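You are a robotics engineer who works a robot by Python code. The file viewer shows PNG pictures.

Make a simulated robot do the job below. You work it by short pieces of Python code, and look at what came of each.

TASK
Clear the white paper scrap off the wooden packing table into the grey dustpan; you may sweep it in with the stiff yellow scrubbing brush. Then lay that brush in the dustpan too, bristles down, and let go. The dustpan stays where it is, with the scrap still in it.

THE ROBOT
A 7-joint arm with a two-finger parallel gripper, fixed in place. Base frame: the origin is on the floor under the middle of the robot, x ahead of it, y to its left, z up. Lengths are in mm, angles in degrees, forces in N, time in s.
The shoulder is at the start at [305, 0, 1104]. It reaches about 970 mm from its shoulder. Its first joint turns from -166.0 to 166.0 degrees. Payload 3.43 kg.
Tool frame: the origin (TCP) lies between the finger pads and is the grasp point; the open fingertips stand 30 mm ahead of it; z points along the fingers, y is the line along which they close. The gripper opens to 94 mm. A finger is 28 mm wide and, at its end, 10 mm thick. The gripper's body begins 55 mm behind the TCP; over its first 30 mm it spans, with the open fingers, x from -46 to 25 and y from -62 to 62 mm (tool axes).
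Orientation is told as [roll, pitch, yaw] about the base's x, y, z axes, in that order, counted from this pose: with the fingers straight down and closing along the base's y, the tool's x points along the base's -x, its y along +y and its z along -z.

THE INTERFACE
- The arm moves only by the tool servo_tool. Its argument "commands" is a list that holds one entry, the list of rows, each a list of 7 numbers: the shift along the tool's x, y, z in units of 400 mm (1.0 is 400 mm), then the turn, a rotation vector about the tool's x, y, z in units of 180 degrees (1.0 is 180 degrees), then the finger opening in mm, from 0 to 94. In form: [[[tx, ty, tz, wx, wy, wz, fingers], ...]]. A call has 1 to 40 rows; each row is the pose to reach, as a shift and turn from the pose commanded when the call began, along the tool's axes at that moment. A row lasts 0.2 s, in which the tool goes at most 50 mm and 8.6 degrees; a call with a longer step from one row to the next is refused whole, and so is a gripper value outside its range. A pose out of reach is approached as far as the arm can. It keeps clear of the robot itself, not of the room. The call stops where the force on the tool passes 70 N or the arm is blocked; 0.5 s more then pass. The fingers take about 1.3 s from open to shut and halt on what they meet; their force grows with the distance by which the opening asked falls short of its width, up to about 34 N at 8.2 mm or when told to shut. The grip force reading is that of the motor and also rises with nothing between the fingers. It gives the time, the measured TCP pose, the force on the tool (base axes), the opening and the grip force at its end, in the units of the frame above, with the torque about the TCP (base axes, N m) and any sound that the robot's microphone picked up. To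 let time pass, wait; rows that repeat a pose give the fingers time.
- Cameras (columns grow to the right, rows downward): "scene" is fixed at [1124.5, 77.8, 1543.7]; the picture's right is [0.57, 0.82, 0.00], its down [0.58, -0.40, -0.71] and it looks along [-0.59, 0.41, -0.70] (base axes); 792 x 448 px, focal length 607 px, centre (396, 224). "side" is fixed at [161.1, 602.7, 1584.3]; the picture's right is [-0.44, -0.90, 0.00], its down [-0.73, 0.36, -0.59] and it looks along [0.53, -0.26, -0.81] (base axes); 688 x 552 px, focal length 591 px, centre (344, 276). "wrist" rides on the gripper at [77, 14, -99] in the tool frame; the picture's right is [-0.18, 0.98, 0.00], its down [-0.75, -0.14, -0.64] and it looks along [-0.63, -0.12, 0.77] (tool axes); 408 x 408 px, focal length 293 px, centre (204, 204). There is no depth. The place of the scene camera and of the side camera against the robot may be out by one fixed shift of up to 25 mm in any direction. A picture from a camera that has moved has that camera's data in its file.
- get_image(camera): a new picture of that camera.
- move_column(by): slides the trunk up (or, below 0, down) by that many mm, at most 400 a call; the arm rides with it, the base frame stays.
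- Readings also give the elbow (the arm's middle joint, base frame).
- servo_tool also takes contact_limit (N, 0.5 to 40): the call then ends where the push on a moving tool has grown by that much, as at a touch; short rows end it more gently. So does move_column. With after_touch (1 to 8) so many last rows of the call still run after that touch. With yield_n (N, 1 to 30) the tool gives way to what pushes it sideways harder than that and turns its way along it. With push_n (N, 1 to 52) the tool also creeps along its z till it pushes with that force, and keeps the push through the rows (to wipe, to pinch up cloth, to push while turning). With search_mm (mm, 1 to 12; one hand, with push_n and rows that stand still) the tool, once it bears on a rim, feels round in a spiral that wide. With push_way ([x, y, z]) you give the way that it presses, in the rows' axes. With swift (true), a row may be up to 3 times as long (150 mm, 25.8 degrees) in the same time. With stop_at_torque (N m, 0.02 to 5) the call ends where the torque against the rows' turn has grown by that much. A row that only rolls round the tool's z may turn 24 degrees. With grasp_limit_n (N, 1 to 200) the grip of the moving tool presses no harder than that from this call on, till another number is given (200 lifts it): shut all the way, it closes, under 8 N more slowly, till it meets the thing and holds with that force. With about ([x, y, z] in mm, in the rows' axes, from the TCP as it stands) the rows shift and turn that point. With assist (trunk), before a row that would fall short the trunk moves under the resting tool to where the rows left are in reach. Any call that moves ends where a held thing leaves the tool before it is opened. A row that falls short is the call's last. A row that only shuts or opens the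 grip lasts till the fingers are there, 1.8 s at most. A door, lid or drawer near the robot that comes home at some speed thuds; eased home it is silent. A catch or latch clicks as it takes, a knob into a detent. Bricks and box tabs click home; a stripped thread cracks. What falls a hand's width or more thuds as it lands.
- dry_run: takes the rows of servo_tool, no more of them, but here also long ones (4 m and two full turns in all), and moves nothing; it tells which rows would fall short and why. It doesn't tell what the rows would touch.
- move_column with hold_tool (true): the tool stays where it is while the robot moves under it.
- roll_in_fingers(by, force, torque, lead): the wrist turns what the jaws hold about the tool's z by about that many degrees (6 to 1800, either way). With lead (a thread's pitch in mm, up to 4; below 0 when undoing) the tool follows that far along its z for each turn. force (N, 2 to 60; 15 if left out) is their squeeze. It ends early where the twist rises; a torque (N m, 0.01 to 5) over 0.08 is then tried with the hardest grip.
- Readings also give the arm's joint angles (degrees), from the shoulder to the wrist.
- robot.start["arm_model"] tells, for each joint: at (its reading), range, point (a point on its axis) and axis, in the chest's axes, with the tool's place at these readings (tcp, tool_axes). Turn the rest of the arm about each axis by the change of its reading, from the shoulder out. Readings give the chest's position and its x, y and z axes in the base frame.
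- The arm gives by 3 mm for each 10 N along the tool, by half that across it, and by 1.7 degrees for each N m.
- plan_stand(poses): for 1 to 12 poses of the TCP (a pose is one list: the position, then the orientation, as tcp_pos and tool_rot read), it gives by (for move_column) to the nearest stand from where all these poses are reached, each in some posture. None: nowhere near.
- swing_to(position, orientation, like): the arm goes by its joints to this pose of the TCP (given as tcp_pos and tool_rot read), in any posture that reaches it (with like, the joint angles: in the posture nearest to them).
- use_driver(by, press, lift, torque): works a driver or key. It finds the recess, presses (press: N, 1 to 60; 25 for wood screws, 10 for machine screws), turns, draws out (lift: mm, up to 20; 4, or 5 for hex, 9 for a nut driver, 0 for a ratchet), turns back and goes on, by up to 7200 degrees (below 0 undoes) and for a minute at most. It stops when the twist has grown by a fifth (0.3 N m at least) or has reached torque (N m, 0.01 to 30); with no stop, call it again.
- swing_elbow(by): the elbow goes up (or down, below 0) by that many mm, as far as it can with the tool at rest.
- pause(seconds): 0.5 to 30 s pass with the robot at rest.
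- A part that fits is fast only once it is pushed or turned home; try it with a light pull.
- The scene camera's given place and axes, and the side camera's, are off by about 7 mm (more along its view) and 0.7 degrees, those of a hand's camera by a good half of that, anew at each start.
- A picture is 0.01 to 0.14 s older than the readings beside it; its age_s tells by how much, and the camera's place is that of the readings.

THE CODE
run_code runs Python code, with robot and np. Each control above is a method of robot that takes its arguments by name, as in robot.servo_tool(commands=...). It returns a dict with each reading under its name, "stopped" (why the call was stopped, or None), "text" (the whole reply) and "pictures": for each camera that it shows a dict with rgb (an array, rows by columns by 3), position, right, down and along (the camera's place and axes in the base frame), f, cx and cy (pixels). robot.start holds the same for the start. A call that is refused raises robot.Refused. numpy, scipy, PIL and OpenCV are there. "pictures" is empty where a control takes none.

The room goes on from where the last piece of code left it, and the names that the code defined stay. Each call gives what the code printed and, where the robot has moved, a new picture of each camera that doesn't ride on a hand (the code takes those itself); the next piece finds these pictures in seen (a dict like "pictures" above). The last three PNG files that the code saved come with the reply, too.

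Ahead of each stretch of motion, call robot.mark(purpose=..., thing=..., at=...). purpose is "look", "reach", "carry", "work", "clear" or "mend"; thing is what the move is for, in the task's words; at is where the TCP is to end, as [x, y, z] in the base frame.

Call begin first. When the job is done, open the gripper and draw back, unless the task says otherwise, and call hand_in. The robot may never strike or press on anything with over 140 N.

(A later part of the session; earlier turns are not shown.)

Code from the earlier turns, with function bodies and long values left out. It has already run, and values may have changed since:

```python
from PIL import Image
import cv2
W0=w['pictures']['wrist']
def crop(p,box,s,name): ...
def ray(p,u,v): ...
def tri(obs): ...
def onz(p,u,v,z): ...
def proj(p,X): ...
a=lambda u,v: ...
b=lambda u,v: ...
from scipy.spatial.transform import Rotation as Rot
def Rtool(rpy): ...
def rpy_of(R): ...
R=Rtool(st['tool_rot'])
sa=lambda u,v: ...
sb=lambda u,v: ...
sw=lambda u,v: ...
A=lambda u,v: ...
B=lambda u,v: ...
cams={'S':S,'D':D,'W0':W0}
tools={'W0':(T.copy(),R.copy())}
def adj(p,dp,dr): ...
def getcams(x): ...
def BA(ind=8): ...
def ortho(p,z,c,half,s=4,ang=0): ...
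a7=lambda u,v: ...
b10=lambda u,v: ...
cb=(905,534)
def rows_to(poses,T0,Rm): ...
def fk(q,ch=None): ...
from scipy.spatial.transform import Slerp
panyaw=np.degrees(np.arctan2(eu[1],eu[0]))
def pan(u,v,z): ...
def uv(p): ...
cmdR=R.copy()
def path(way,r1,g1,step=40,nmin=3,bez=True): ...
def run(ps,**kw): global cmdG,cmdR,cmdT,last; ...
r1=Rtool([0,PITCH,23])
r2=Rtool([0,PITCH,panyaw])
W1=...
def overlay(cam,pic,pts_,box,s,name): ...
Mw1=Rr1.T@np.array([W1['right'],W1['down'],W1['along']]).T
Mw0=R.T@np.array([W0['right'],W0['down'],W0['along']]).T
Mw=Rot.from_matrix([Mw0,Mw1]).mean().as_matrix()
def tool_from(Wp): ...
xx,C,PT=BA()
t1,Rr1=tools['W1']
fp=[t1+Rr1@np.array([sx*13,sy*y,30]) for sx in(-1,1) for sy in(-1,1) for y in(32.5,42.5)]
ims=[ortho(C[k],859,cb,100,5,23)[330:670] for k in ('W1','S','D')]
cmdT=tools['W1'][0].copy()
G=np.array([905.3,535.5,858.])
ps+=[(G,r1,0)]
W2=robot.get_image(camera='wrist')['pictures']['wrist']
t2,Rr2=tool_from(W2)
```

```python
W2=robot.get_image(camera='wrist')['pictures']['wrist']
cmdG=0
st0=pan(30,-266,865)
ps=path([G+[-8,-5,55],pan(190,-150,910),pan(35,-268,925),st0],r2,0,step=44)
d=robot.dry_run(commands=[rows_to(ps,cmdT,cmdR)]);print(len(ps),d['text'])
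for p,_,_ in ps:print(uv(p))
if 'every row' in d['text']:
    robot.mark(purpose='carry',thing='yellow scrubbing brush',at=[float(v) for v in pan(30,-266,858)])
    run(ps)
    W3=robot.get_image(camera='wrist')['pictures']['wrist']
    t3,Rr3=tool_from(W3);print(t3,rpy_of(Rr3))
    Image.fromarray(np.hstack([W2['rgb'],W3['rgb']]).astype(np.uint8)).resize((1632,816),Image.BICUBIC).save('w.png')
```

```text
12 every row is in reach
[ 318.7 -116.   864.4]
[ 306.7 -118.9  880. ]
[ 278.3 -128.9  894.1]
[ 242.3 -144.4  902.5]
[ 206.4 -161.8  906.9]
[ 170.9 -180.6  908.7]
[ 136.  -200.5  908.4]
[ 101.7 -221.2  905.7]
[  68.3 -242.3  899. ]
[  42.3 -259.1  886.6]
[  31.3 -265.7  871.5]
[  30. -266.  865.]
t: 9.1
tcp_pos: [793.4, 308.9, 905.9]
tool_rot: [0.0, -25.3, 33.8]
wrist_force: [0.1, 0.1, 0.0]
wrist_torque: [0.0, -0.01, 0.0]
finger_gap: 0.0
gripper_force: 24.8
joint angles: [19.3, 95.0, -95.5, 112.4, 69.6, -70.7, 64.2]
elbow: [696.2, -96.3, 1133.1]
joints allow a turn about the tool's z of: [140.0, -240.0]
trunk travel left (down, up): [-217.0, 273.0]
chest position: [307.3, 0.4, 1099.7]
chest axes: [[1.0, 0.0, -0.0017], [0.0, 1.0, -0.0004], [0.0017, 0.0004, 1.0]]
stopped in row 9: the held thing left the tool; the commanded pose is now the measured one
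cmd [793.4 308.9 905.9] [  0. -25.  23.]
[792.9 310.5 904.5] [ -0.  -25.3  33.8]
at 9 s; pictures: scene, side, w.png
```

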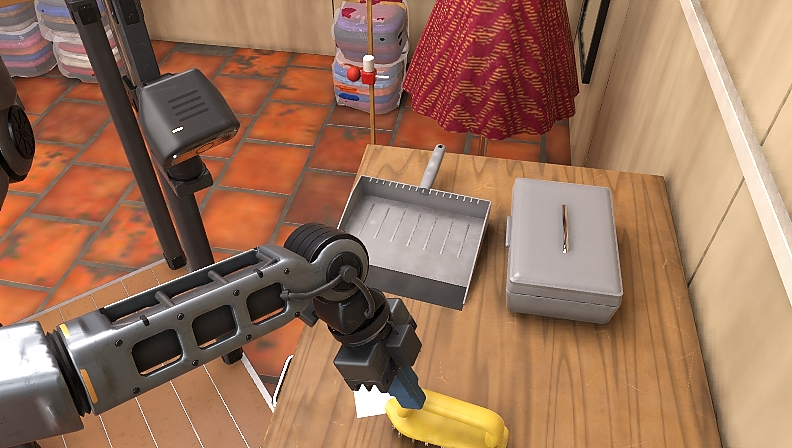

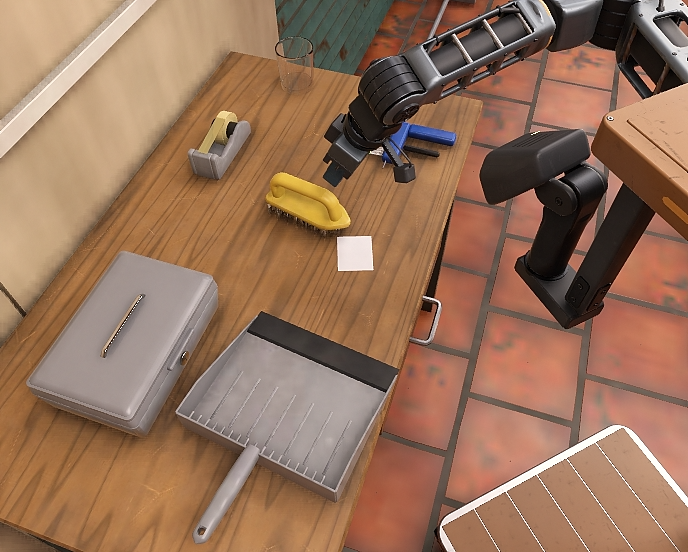

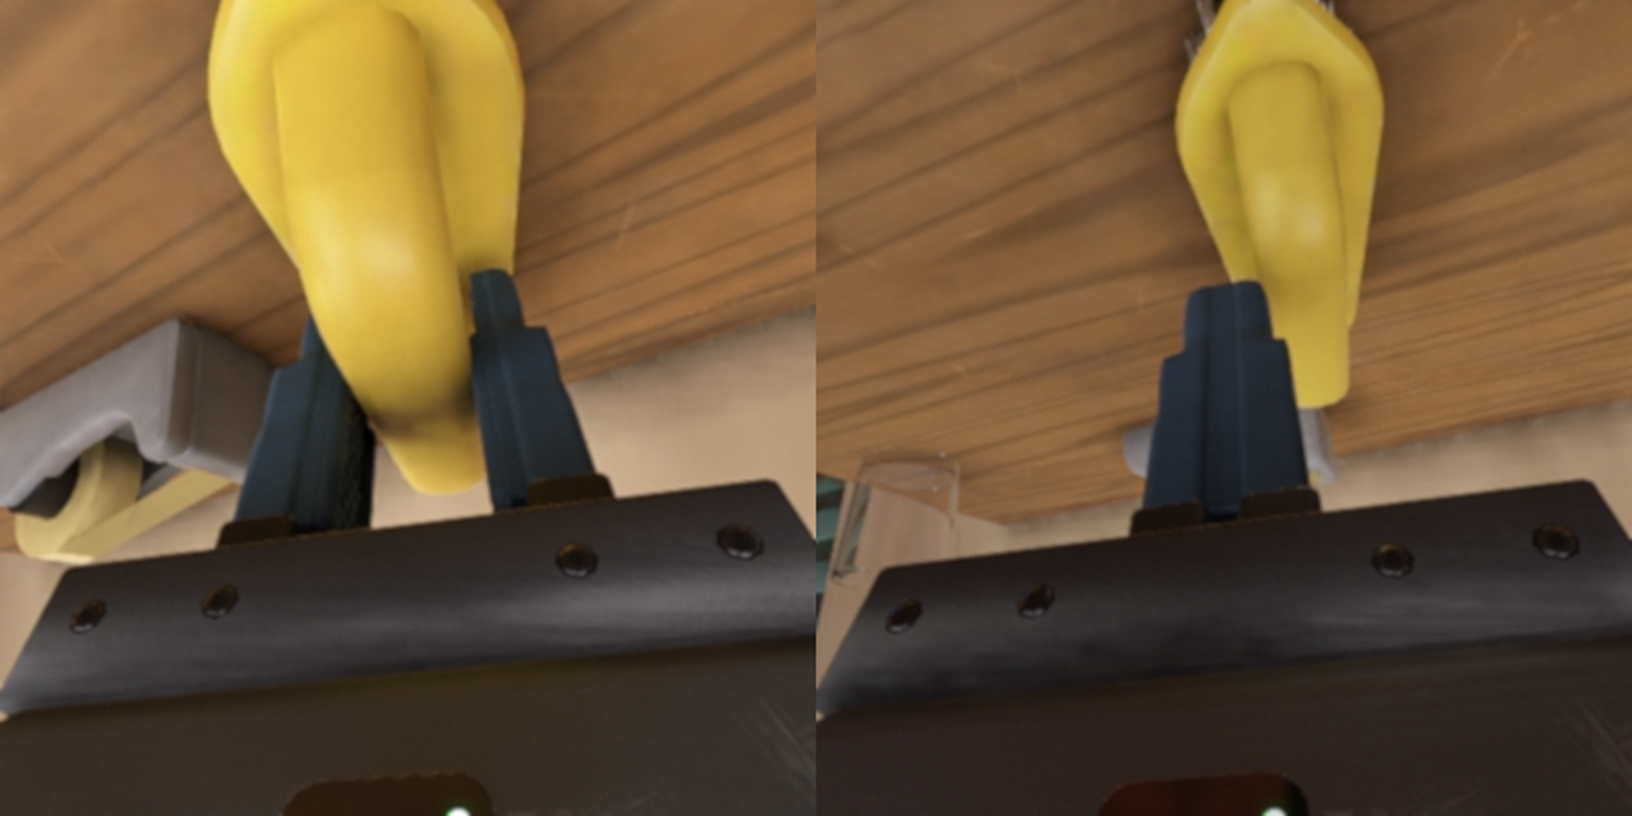

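```python
S3=seen['scene'];D3=seen['side']
cams['W2']=W2;cams['W3']=W3;tools['W2']=tool_from(W2);tools['W3']=tool_from(W3)
C=getcams(xx)
print('scratch',tri([(C['W1'],862/3,215/3),(C['W2'],628/2,222/2)]))
print('scratch2',tri([(C['W1'],222/3,245/3),(C['W2'],52/2,252/2)]))
print('disp',tri([(C['W1'],352/3,334/3),(C['W2'],178/2,318/2)]))
def withimg(c,p):
    q=dict(c);q['rgb']=p['rgb'];return q
ims=[ortho(C[k],858,cb,100,5,23)[330:670] for k in ('W1','W2')]+[ortho(C[k],817,cb,100,5,23)[300:700] for k in ('W1','W2')]
Image.fromarray(np.vstack(ims)).save('a.png')
cb2=(825,365)
ims=[np.hstack([ortho(c,z,cb2,110,2.5,38)[150:400] for c in (withimg(C['S'],S3),withimg(C['D'],D3),C['W3'])]) for z in (785,820,859)]
Image.fromarray(np.vstack(ims)).save('b.png')
crop(W2,(100,110,320,290),6,'w.png')
```

```text
scratch (array([919.4, 619.2, 781. ]), [0.7, 0.7])
scratch2 (array([967.9, 433.4, 773.3]), [0.1, 0.1])
disp (array([994.3, 470.5, 778.7]), [0.3, 0.3])
at 9 s; pictures: a.png, b.png, w.png
```

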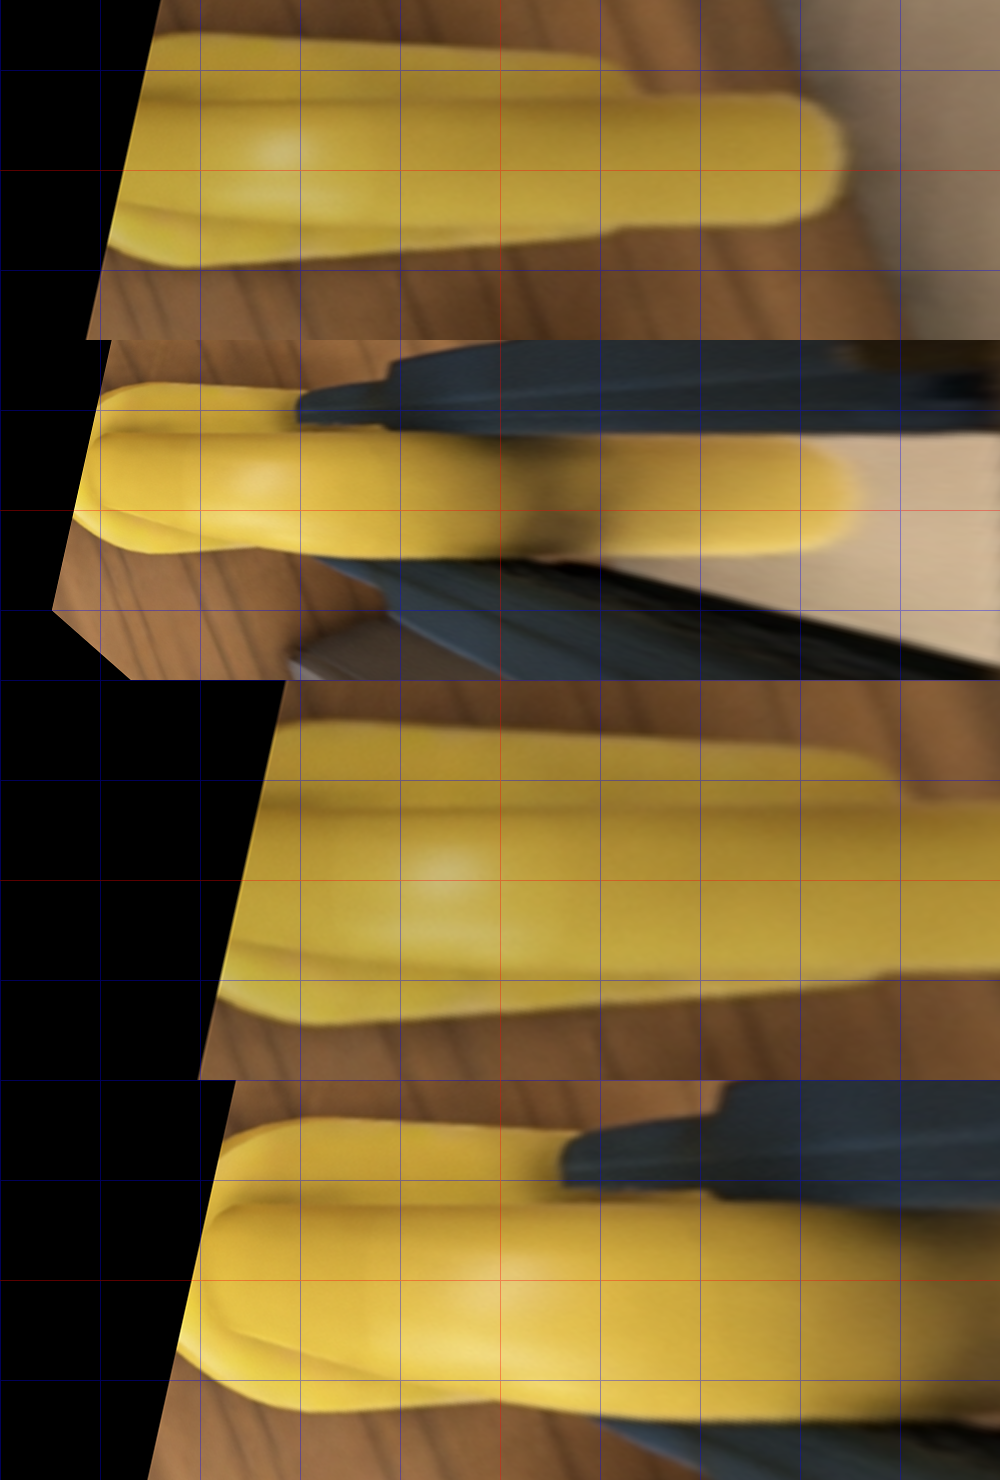

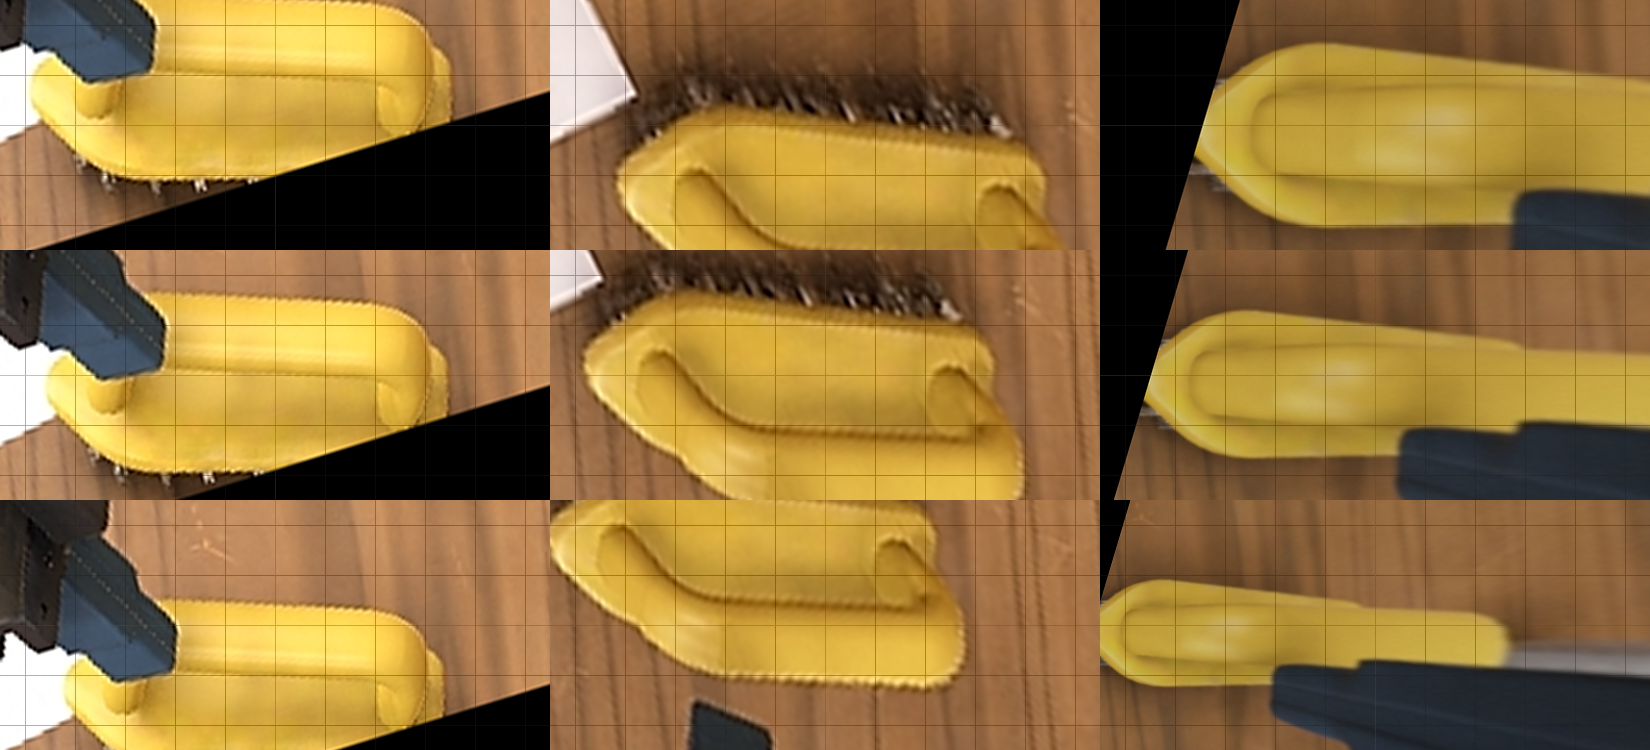

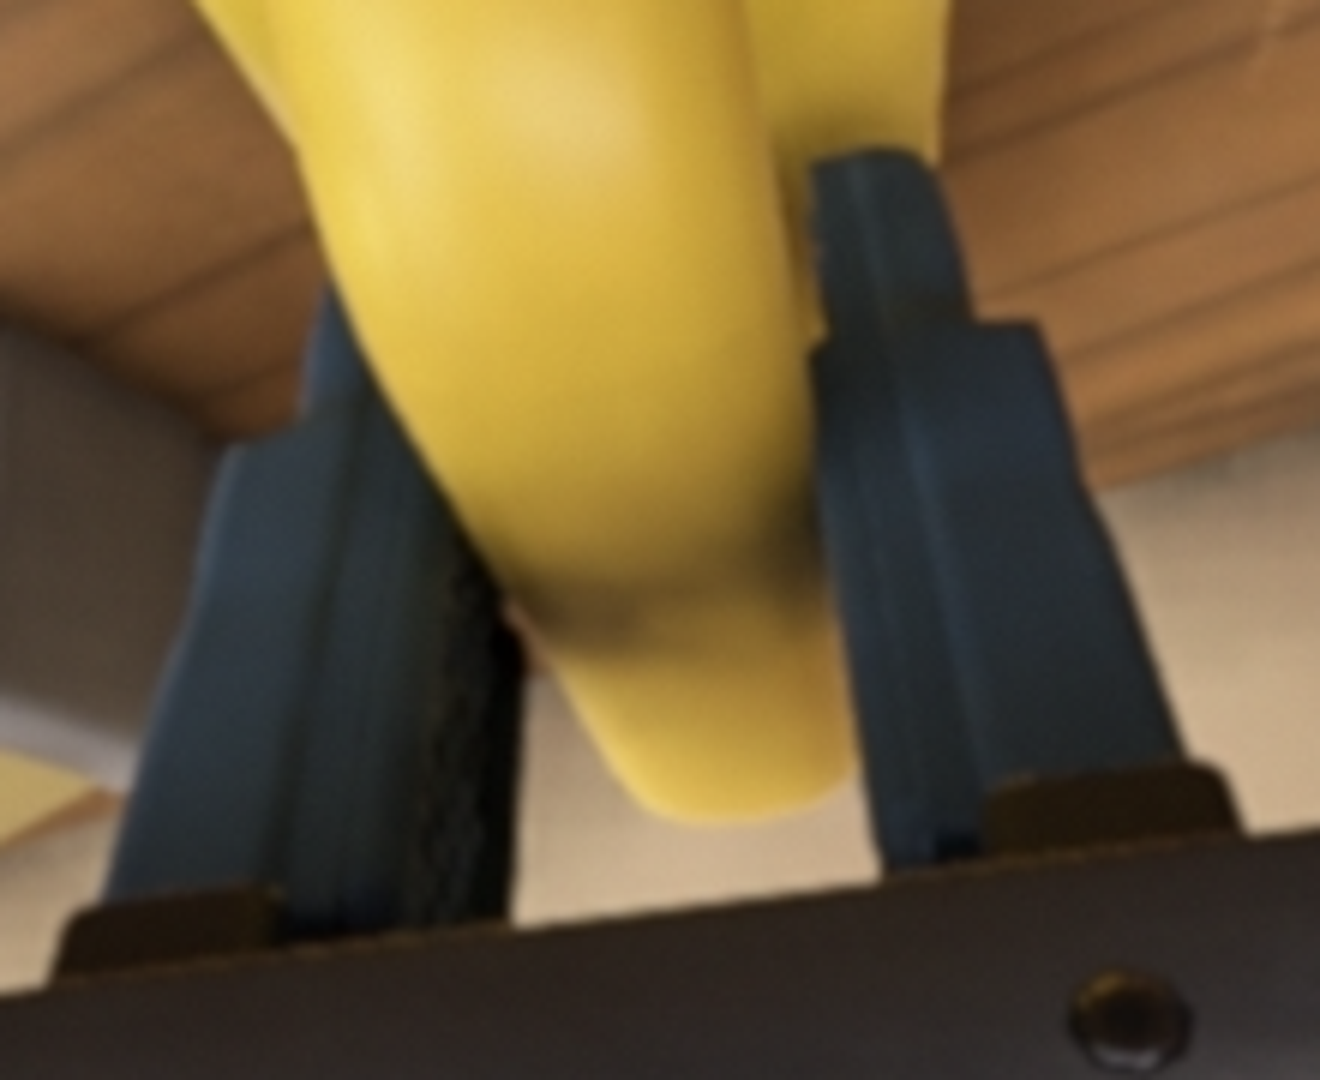

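```python
def enh(p,box,s,g=.5):
    im=Image.fromarray(np.asarray(p['rgb']).astype(np.uint8)).crop(box)
    im=np.array(im.resize((im.width*s,im.height*s),Image.BICUBIC)).astype(float)
    return (np.clip(im/130,0,1)**g*255).astype(np.uint8)
Image.fromarray(np.hstack([enh(W1,(260,120,370,270),5,.7),enh(W2,(215,120,315,270),5,.7),enh(W3,(155,120,255,270),5,.7)])).save('a.png')
Image.fromarray(np.hstack([enh(W1,(60,140,170,290),6,.7),enh(W2,(105,140,215,290),6,.7)])).save('b.png')
cb2=(823,359)
ims=[np.hstack([ortho(c,z,cb2,100,2.7,36)[160:380] for c in (withimg(C['S'],S3),withimg(C['D'],D3),C['W3'])]) for z in (820,859)]
Image.fromarray(np.vstack(ims)).save('w.png')
```

```text
at 9 s; pictures: a.png, b.png, w.png
```

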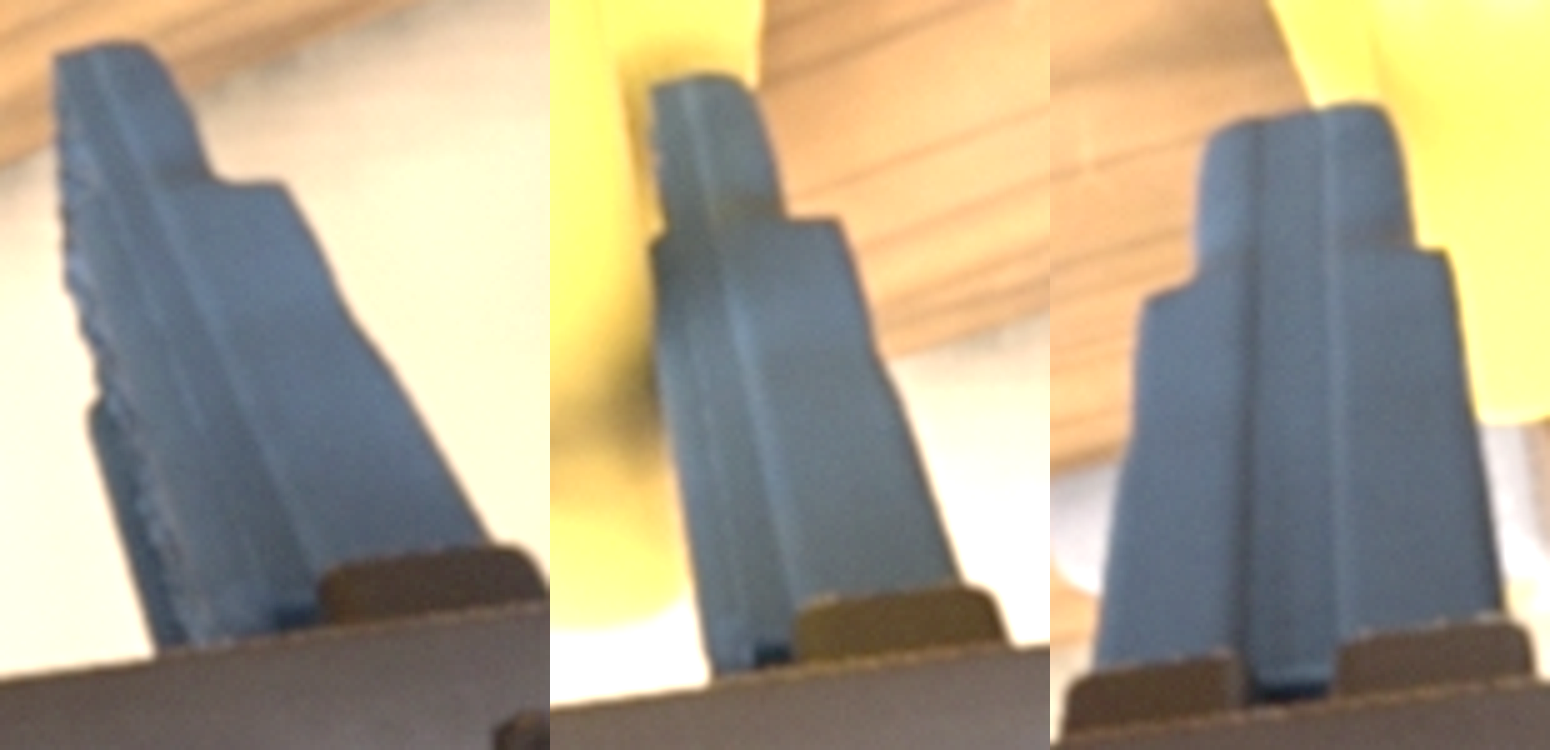

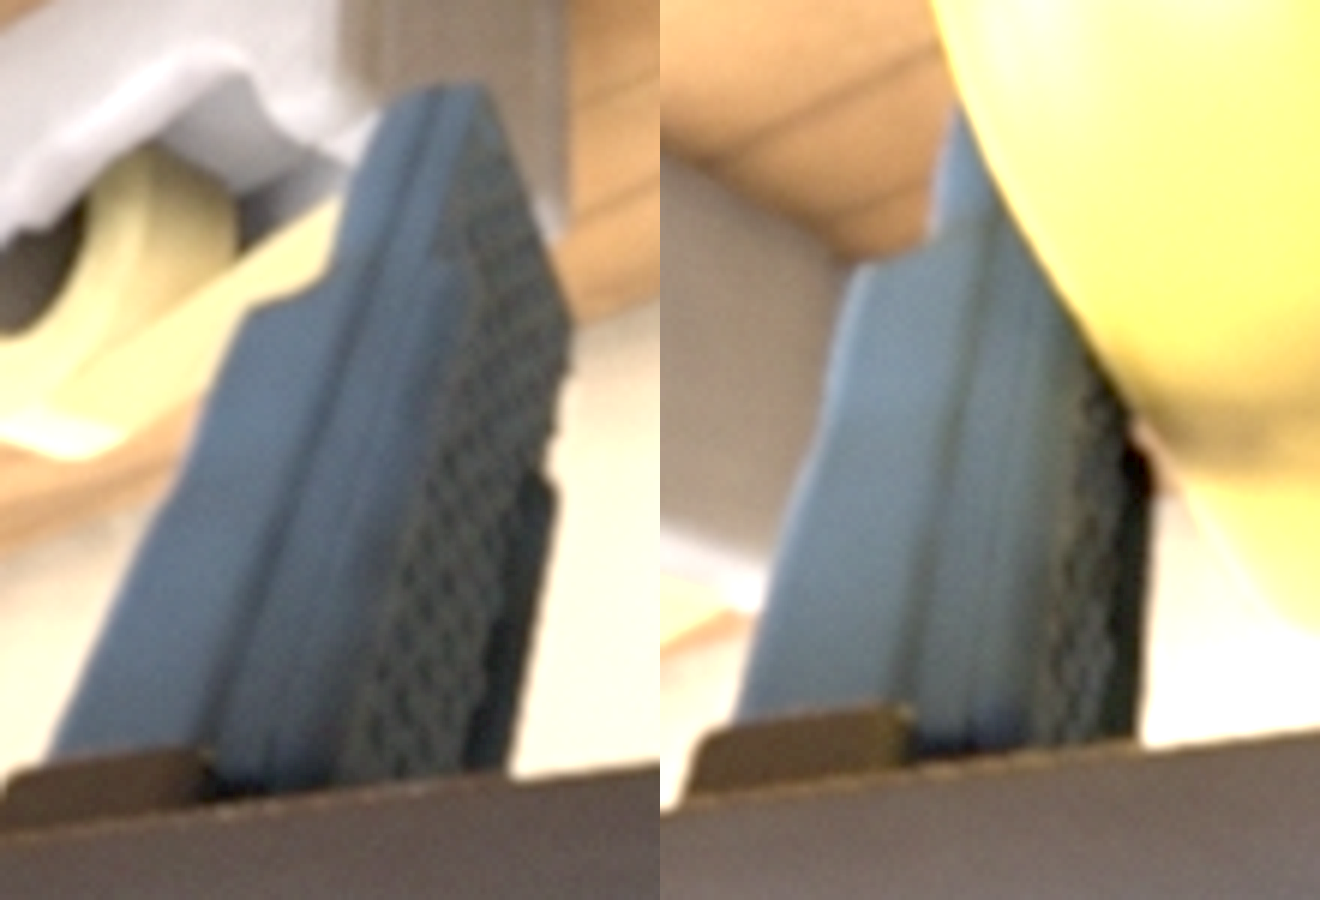

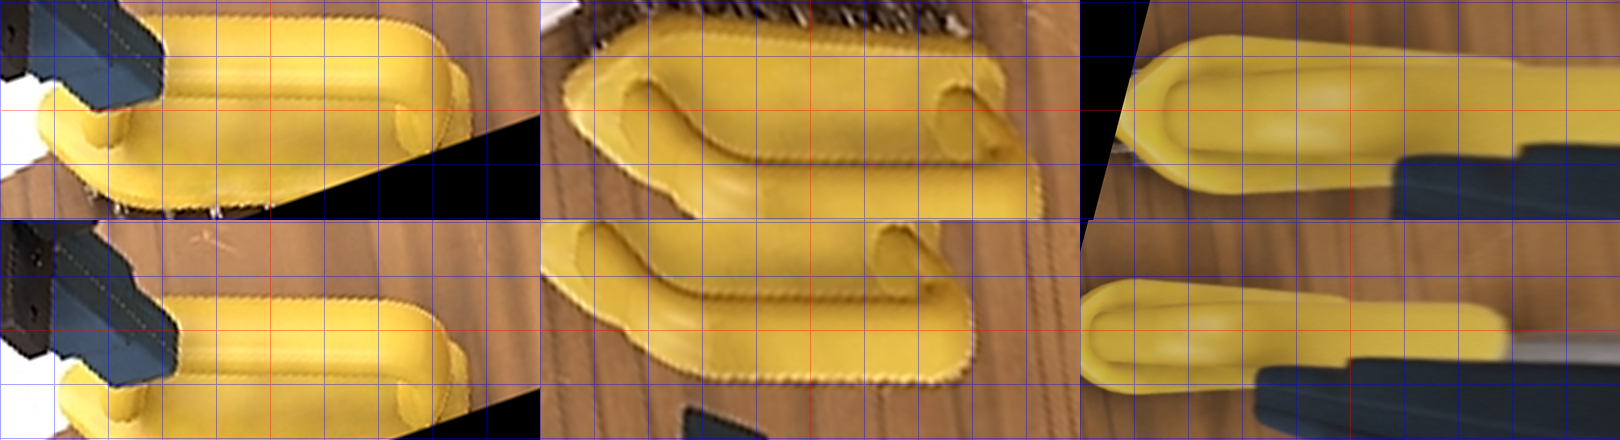

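```python
t2,Rr2=tools['W2']
o,d=ray(C['W2'],237,167.5);o=Rr2.T@(o-t2);d=Rr2.T@d;print('rail end',o+d*(14-o[0])/d[0])
o,d=ray(C['W2'],235.3,137.3);o=Rr2.T@(o-t2);d=Rr2.T@d;print('tip',o+d*(13-o[0])/d[0])
cmdT,cmdR=tools['W3'][0].copy(),tools['W3'][1].copy();cmdG=0
G2=np.array([819.1,354.1,877.])
for pitch in (0,-5,-10):
    ra=Rtool([0,pitch,35.8]);rb=Rtool([0,pitch,panyaw])
    ps=[(G2+[0,0,45],ra,60),(G2,ra,60),(pan(30,-268,890),rb,60),(pan(30,-268,877),rb,60),(pan(20,-60,877),rb,60),(pan(10,20,882),rb,60),(pan(10,100,880),rb,60),(pan(10,90,940),rb,60),(pan(40,40,1000),rb,60)]
    print(pitch,robot.dry_run(commands=[rows_to(ps,cmdT,cmdR)])['text'])
```

```text
rail end [14.  14.2  1.8]
tip [13.  15.9 30.1]
0 every row is in reach
-5 every row is in reach
-10 every row is in reach
at 9 s; pictures: scene, side
```

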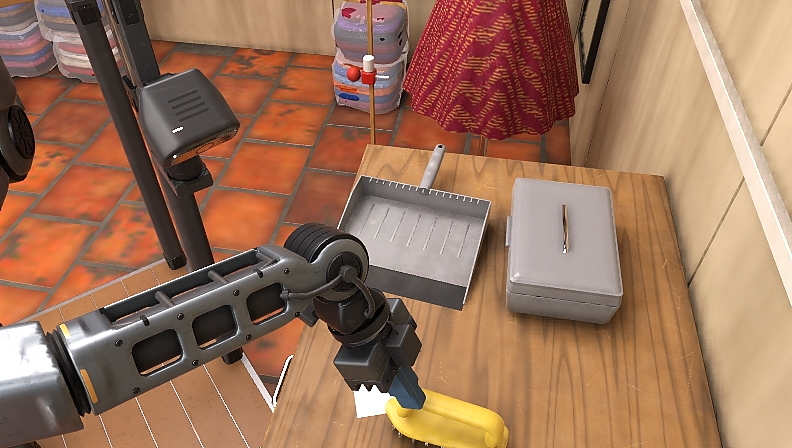

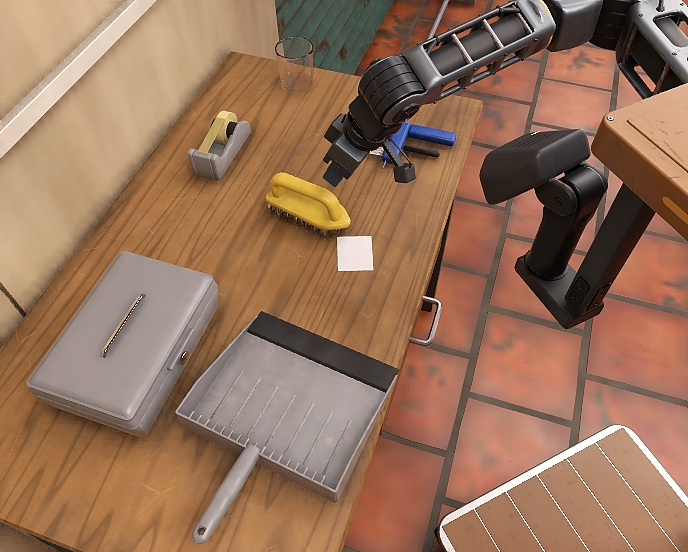

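```python
ra=Rtool([0,0,35.8]);rb=Rtool([0,0,panyaw])
G2=np.array([819.1,354.1,870.5])
robot.mark(purpose='mend',thing='yellow scrubbing brush',at=[float(v) for v in G2])
p0=cmdT.copy();sl=Slerp([0,1],Rot.from_matrix([cmdR,ra]))
fr=[.08,.28,.54,.78,.94,1,1,1,1];zz=[910,917,921,921,916,906,891,877,870.5];gg=[20,36,50,58,58,58,58,58,58]
ps=[(np.r_[(p0+(G2-p0)*f)[:2],z],sl(f).as_matrix(),g) for f,z,g in zip(fr,zz,gg)]
run(ps)
W4=robot.get_image(camera='wrist')['pictures']['wrist']
cams['W4']=W4;tools['W4']=tool_from(W4);print(tools['W4'][0],rpy_of(tools['W4'][1]))
C=getcams(xx)
Image.fromarray(ortho(C['W4'],857.5,tools['W4'][0],100,5,35.8)[250:750]).save('a.png')
crop(W4,(0,0,408,408),2,'w.png')
```

```text
t: 11.2
tcp_pos: [820.5, 352.6, 871.8]
tool_rot: [-0.2, -0.1, 35.9]
wrist_force: [-1.0, -0.5, 0.0]
wrist_torque: [-0.01, 0.0, 0.03]
finger_gap: 58.2
gripper_force: 0.3
joint angles: [3.9, 92.1, -96.1, 82.7, 92.7, -84.3, 42.7]
elbow: [710.1, 11.7, 1114.2]
joints allow a turn about the tool's z of: [130.0, -210.0]
trunk travel left (down, up): [-217.0, 273.0]
chest position: [307.4, 0.7, 1100.0]
chest axes: [[1.0, 0.0001, -0.0017], [-0.0001, 1.0, -0.0006], [0.0017, 0.0006, 1.0]]
cmd [819.1 354.1 870.5] [ 0.   0.  35.8]
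[819.2 353.2 872.1] [-0.2  0.1 36. ]
at 11 s; pictures: scene, side, a.png, w.png
```

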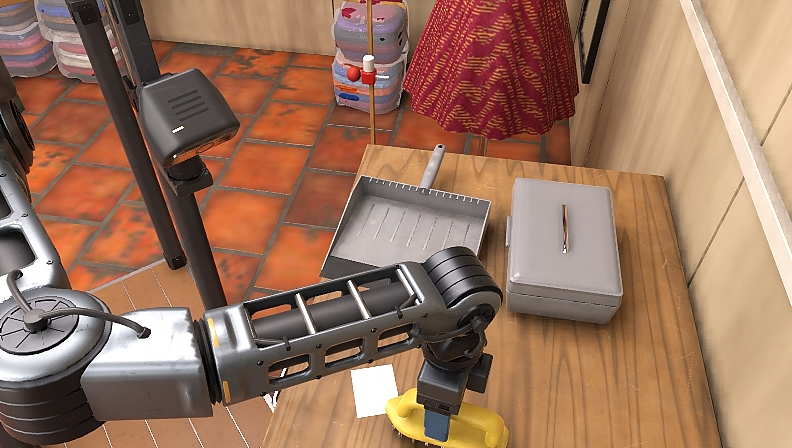

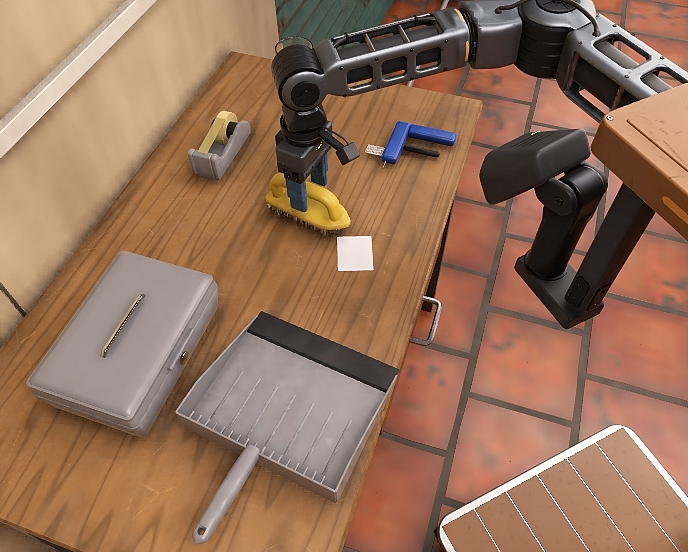

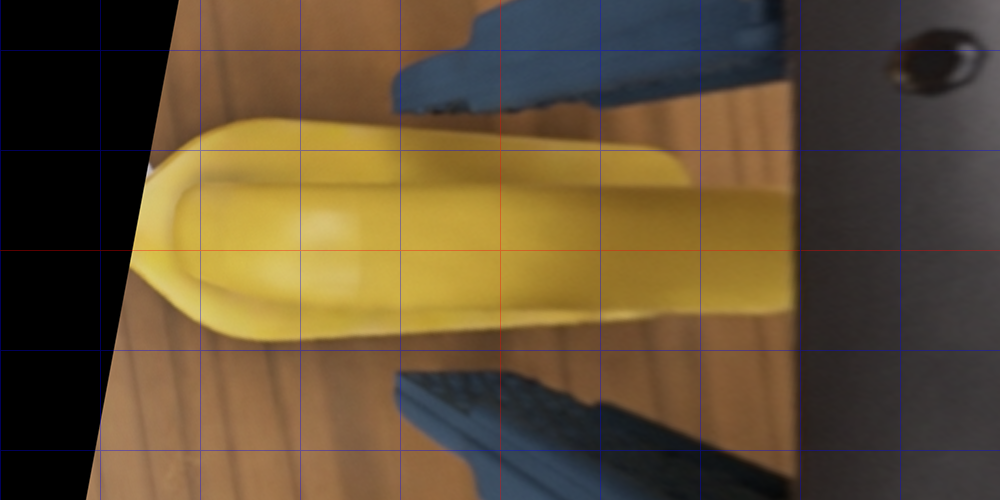

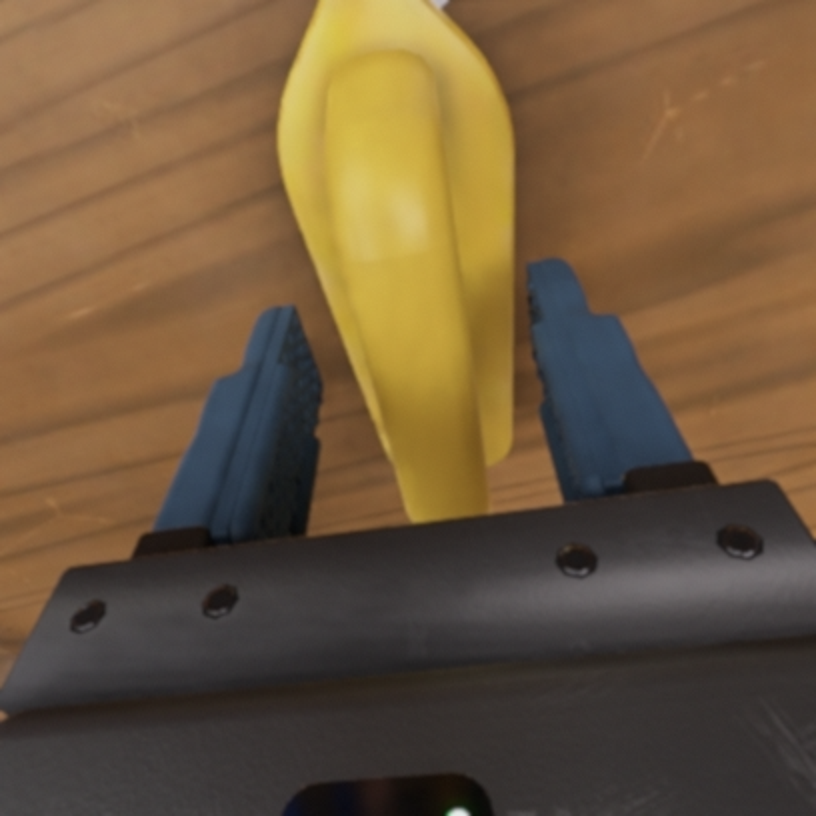

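```python
run([(cmdT,cmdR,0)])
W5=robot.get_image(camera='wrist')['pictures']['wrist']
print(tool_from(W5)[0])
crop(W5,(0,0,408,408),2,'w.png')
```

```text
t: 13.0
tcp_pos: [820.1, 352.5, 871.7]
tool_rot: [0.0, -0.3, 35.9]
wrist_force: [1.1, 0.2, 1.8]
mean force: [0.05, -0.26, -0.01]
wrist_torque: [0.04, -0.05, -0.02]
finger_gap: 25.3
gripper_force: 34.1
joint angles: [4.1, 92.0, -95.9, 83.1, 92.4, -84.1, 43.0]
elbow: [711.1, 11.4, 1111.3]
joints allow a turn about the tool's z of: [130.0, -210.0]
trunk travel left (down, up): [-217.0, 273.0]
chest position: [307.4, 0.6, 1100.1]
chest axes: [[1.0, 0.0, -0.0017], [0.0, 1.0, -0.0005], [0.0017, 0.0005, 1.0]]
cmd [819.1 354.1 870.5] [ 0.   0.  35.8]
[818.8 352.7 873.3]
at 13 s; pictures: scene, side, w.png
```

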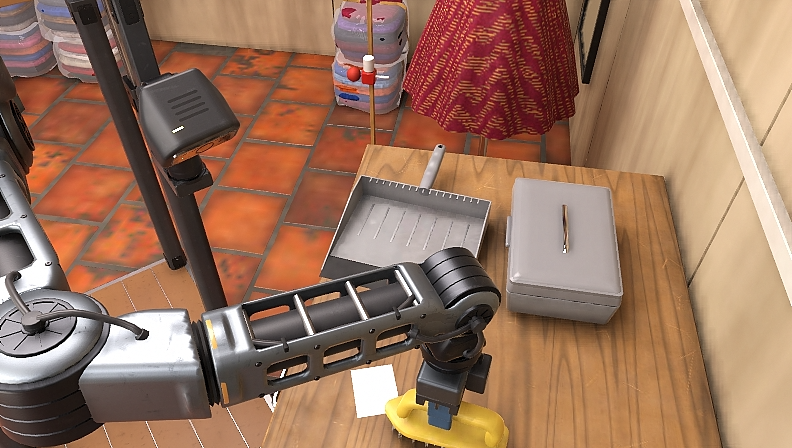

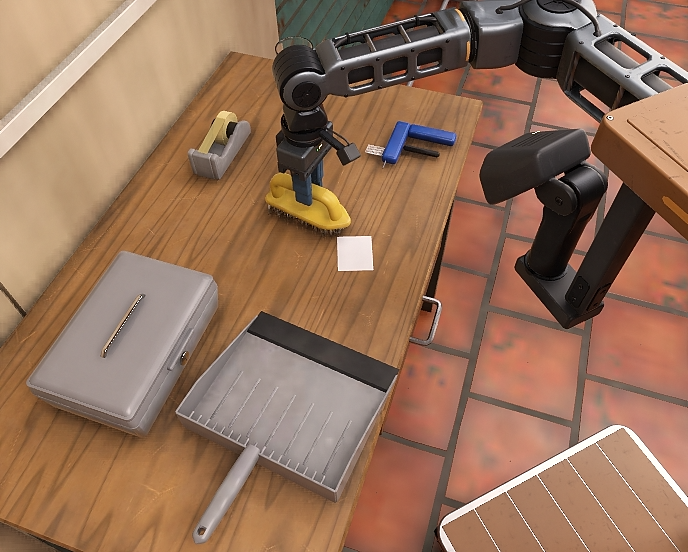

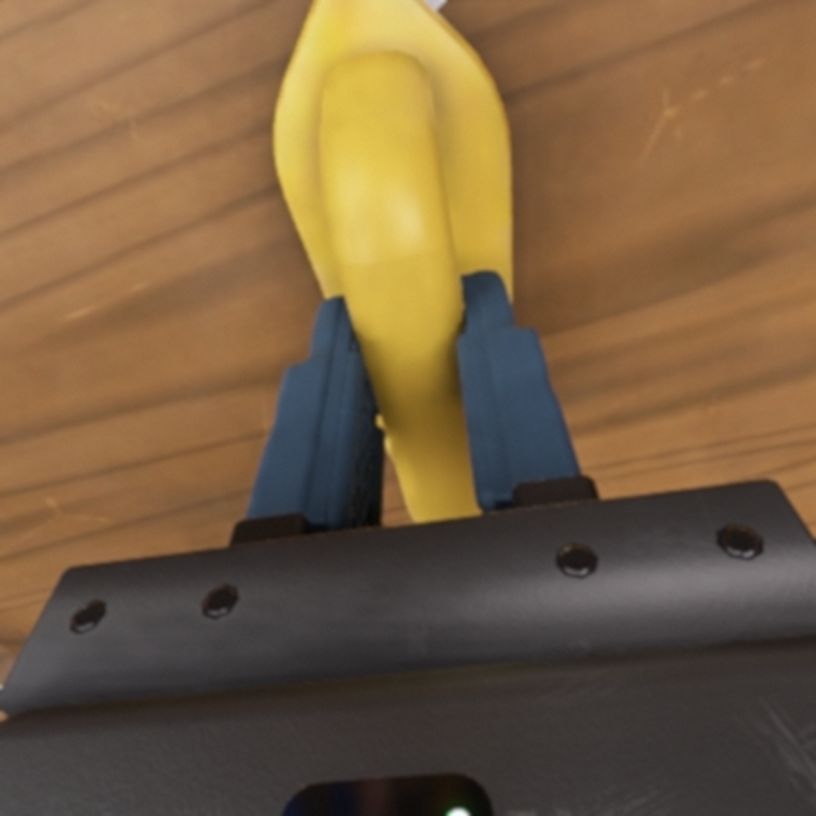

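```python
Z0=870.5
print(uv(cmdT))
st0=pan(30,-262,Z0+4)
robot.mark(purpose='carry',thing='yellow scrubbing brush',at=[float(v) for v in pan(30,-262,Z0)])
ps=path([cmdT+[0,0,22],pan(100,-258,Z0+22),pan(32,-264,Z0+20),st0],rb,0,step=28)
run(ps)
W6=robot.get_image(camera='wrist')['pictures']['wrist']
print(tool_from(W6)[0])
print(robot.pause(seconds=0.6)['text'])
Image.fromarray(np.hstack([W5['rgb'],W6['rgb']]).astype(np.uint8)).resize((1632,816),Image.BICUBIC).save('w.png')
```

```text
[ 141.1 -206.3  870.5]
t: 15.0
tcp_pos: [765.7, 242.9, 875.5]
tool_rot: [-0.1, -0.2, 37.9]
wrist_force: [0.2, -0.3, -1.7]
wrist_torque: [0.0, 0.01, 0.03]
finger_gap: 25.3
gripper_force: 34.0
joint angles: [21.0, 94.3, -96.6, 106.6, 92.0, -82.4, 47.4]
elbow: [695.2, -108.1, 1126.6]
joints allow a turn about the tool's z of: [120.0, -210.0]
trunk travel left (down, up): [-217.0, 273.0]
chest position: [307.4, 0.3, 1099.8]
chest axes: [[1.0, -0.0001, -0.0017], [0.0001, 1.0, -0.0003], [0.0017, 0.0003, 1.0]]
cmd [765.5 242.  874.5] [ 0.   0.  37.8]
[765.3 242.2 876.4]
t: 15.6
tcp_pos: [765.7, 243.2, 875.5]
tool_rot: [-0.1, -0.2, 37.9]
wrist_force: [-0.3, -0.6, -1.9]
mean force: [-0.09, -0.01, -1.0]
wrist_torque: [-0.01, 0.03, -0.04]
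finger_gap: 25.3
gripper_force: 33.5
joint angles: [21.0, 94.3, -96.6, 106.6, 92.0, -82.4, 47.4]
elbow: [695.2, -108.1, 1126.6]
trunk travel left (down, up): [-217.0, 273.0]
chest position: [307.4, 0.3, 1099.8]
chest axes: [[1.0, 0.0, -0.0017], [0.0, 1.0, -0.0003], [0.0017, 0.0003, 1.0]]
at 16 s; pictures: scene, side, w.png
```

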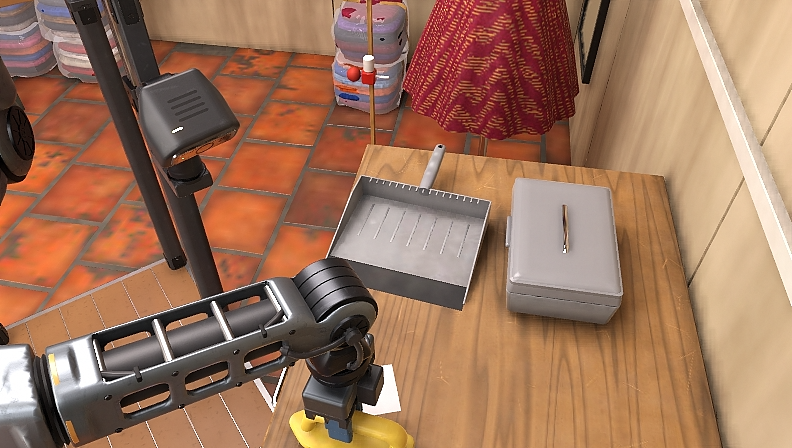

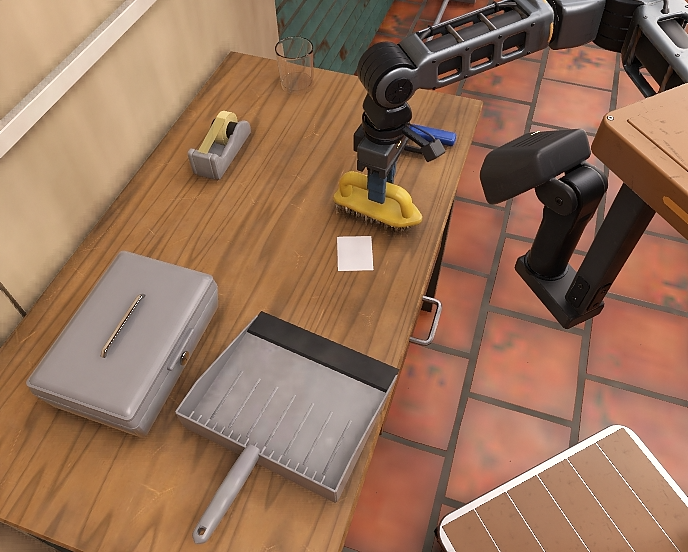

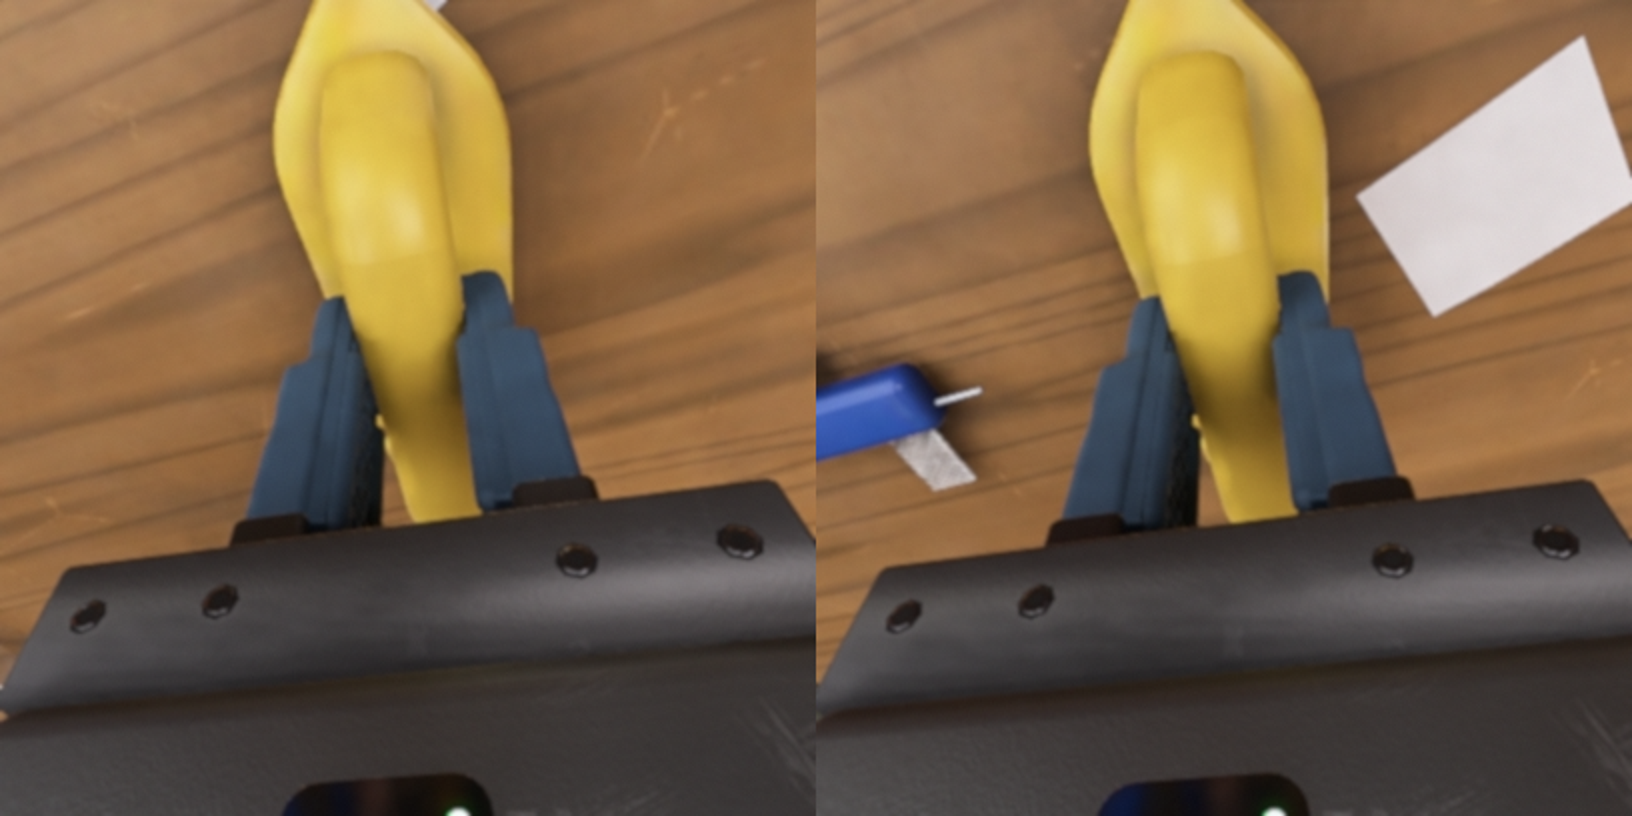

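```python
robot.mark(purpose='work',thing='white paper scrap',at=[float(v) for v in pan(12,82,Z0+2)])
ps=[(pan(30,-259,Z0+1.8),rb,0),(pan(30,-254,Z0),rb,0),(pan(30,-250,Z0-.8),rb,0)]
run(ps)
print(robot.pause(seconds=0.6)['text'])
```

```text
t: 16.5
tcp_pos: [759.8, 251.9, 871.2]
tool_rot: [-0.1, -0.4, 37.8]
wrist_force: [0.2, -0.3, 4.0]
wrist_torque: [0.06, 0.09, -0.01]
finger_gap: 25.3
gripper_force: 34.6
joint angles: [19.9, 93.8, -96.8, 106.8, 91.4, -82.3, 48.8]
elbow: [696.1, -101.5, 1120.4]
joints allow a turn about the tool's z of: [120.0, -220.0]
trunk travel left (down, up): [-217.0, 273.0]
chest position: [307.3, 0.2, 1099.9]
chest axes: [[1.0, -0.0001, -0.0016], [0.0001, 1.0, -0.0003], [0.0016, 0.0003, 1.0]]
cmd [758.1 251.5 869.7] [ 0.   0.  37.8]
t: 17.1
tcp_pos: [759.8, 251.9, 871.2]
tool_rot: [-0.1, -0.4, 37.8]
wrist_force: [0.6, -0.7, 3.5]
mean force: [0.33, -1.1, 3.86]
wrist_torque: [0.04, 0.01, 0.01]
finger_gap: 25.3
gripper_force: 33.9
joint angles: [19.9, 93.8, -96.8, 106.8, 91.4, -82.3, 48.8]
elbow: [696.1, -101.5, 1120.4]
trunk travel left (down, up): [-217.0, 273.0]
chest position: [307.2, 0.2, 1099.8]
chest axes: [[1.0, 0.0, -0.0016], [0.0, 1.0, -0.0002], [0.0016, 0.0002, 1.0]]
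at 17 s; pictures: scene, side
```

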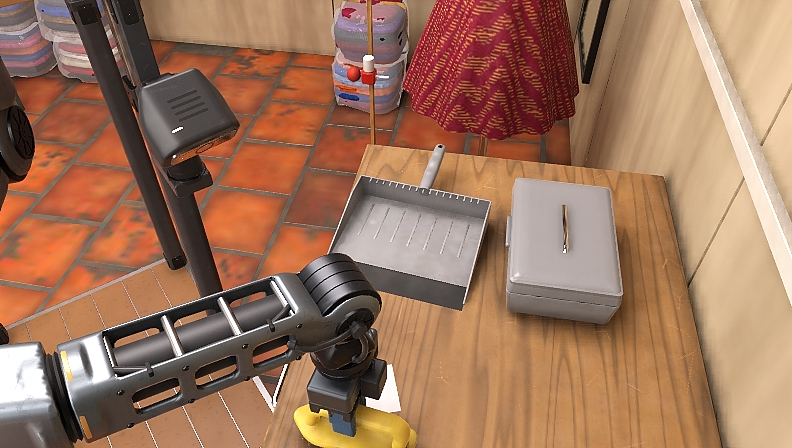

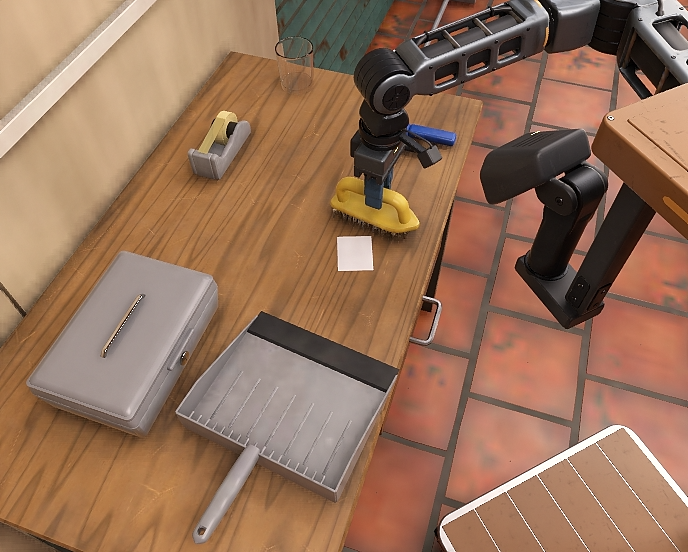

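```python
ps=path([pan(26,-135,Z0-.4)],rb,0,step=16)
run(ps)
W7=robot.get_image(camera='wrist')['pictures']['wrist']
crop(W7,(0,0,408,408),2,'w.png')
D7=robot.get_image(camera='side')['pictures']['side']
crop(D7,(230,190,430,410),5,'a.png')
```

```text
t: 19.4
tcp_pos: [685.4, 341.4, 871.6]
tool_rot: [-0.1, -0.4, 37.8]
wrist_force: [1.2, -0.7, 4.6]
wrist_torque: [0.08, -0.03, -0.01]
finger_gap: 25.3
gripper_force: 33.7
joint angles: [7.7, 93.9, -96.6, 108.5, 91.2, -82.5, 62.7]
elbow: [711.0, -16.1, 1122.3]
joints allow a turn about the tool's z of: [110.0, -230.0]
trunk travel left (down, up): [-217.0, 273.0]
chest position: [306.6, -0.1, 1100.7]
chest axes: [[1.0, -0.0001, -0.0016], [0.0001, 1.0, -0.0004], [0.0016, 0.0004, 1.0]]
cmd [684.4 339.8 870.1] [ 0.   0.  37.8]
at 19 s; pictures: scene, side, w.png, a.png
```

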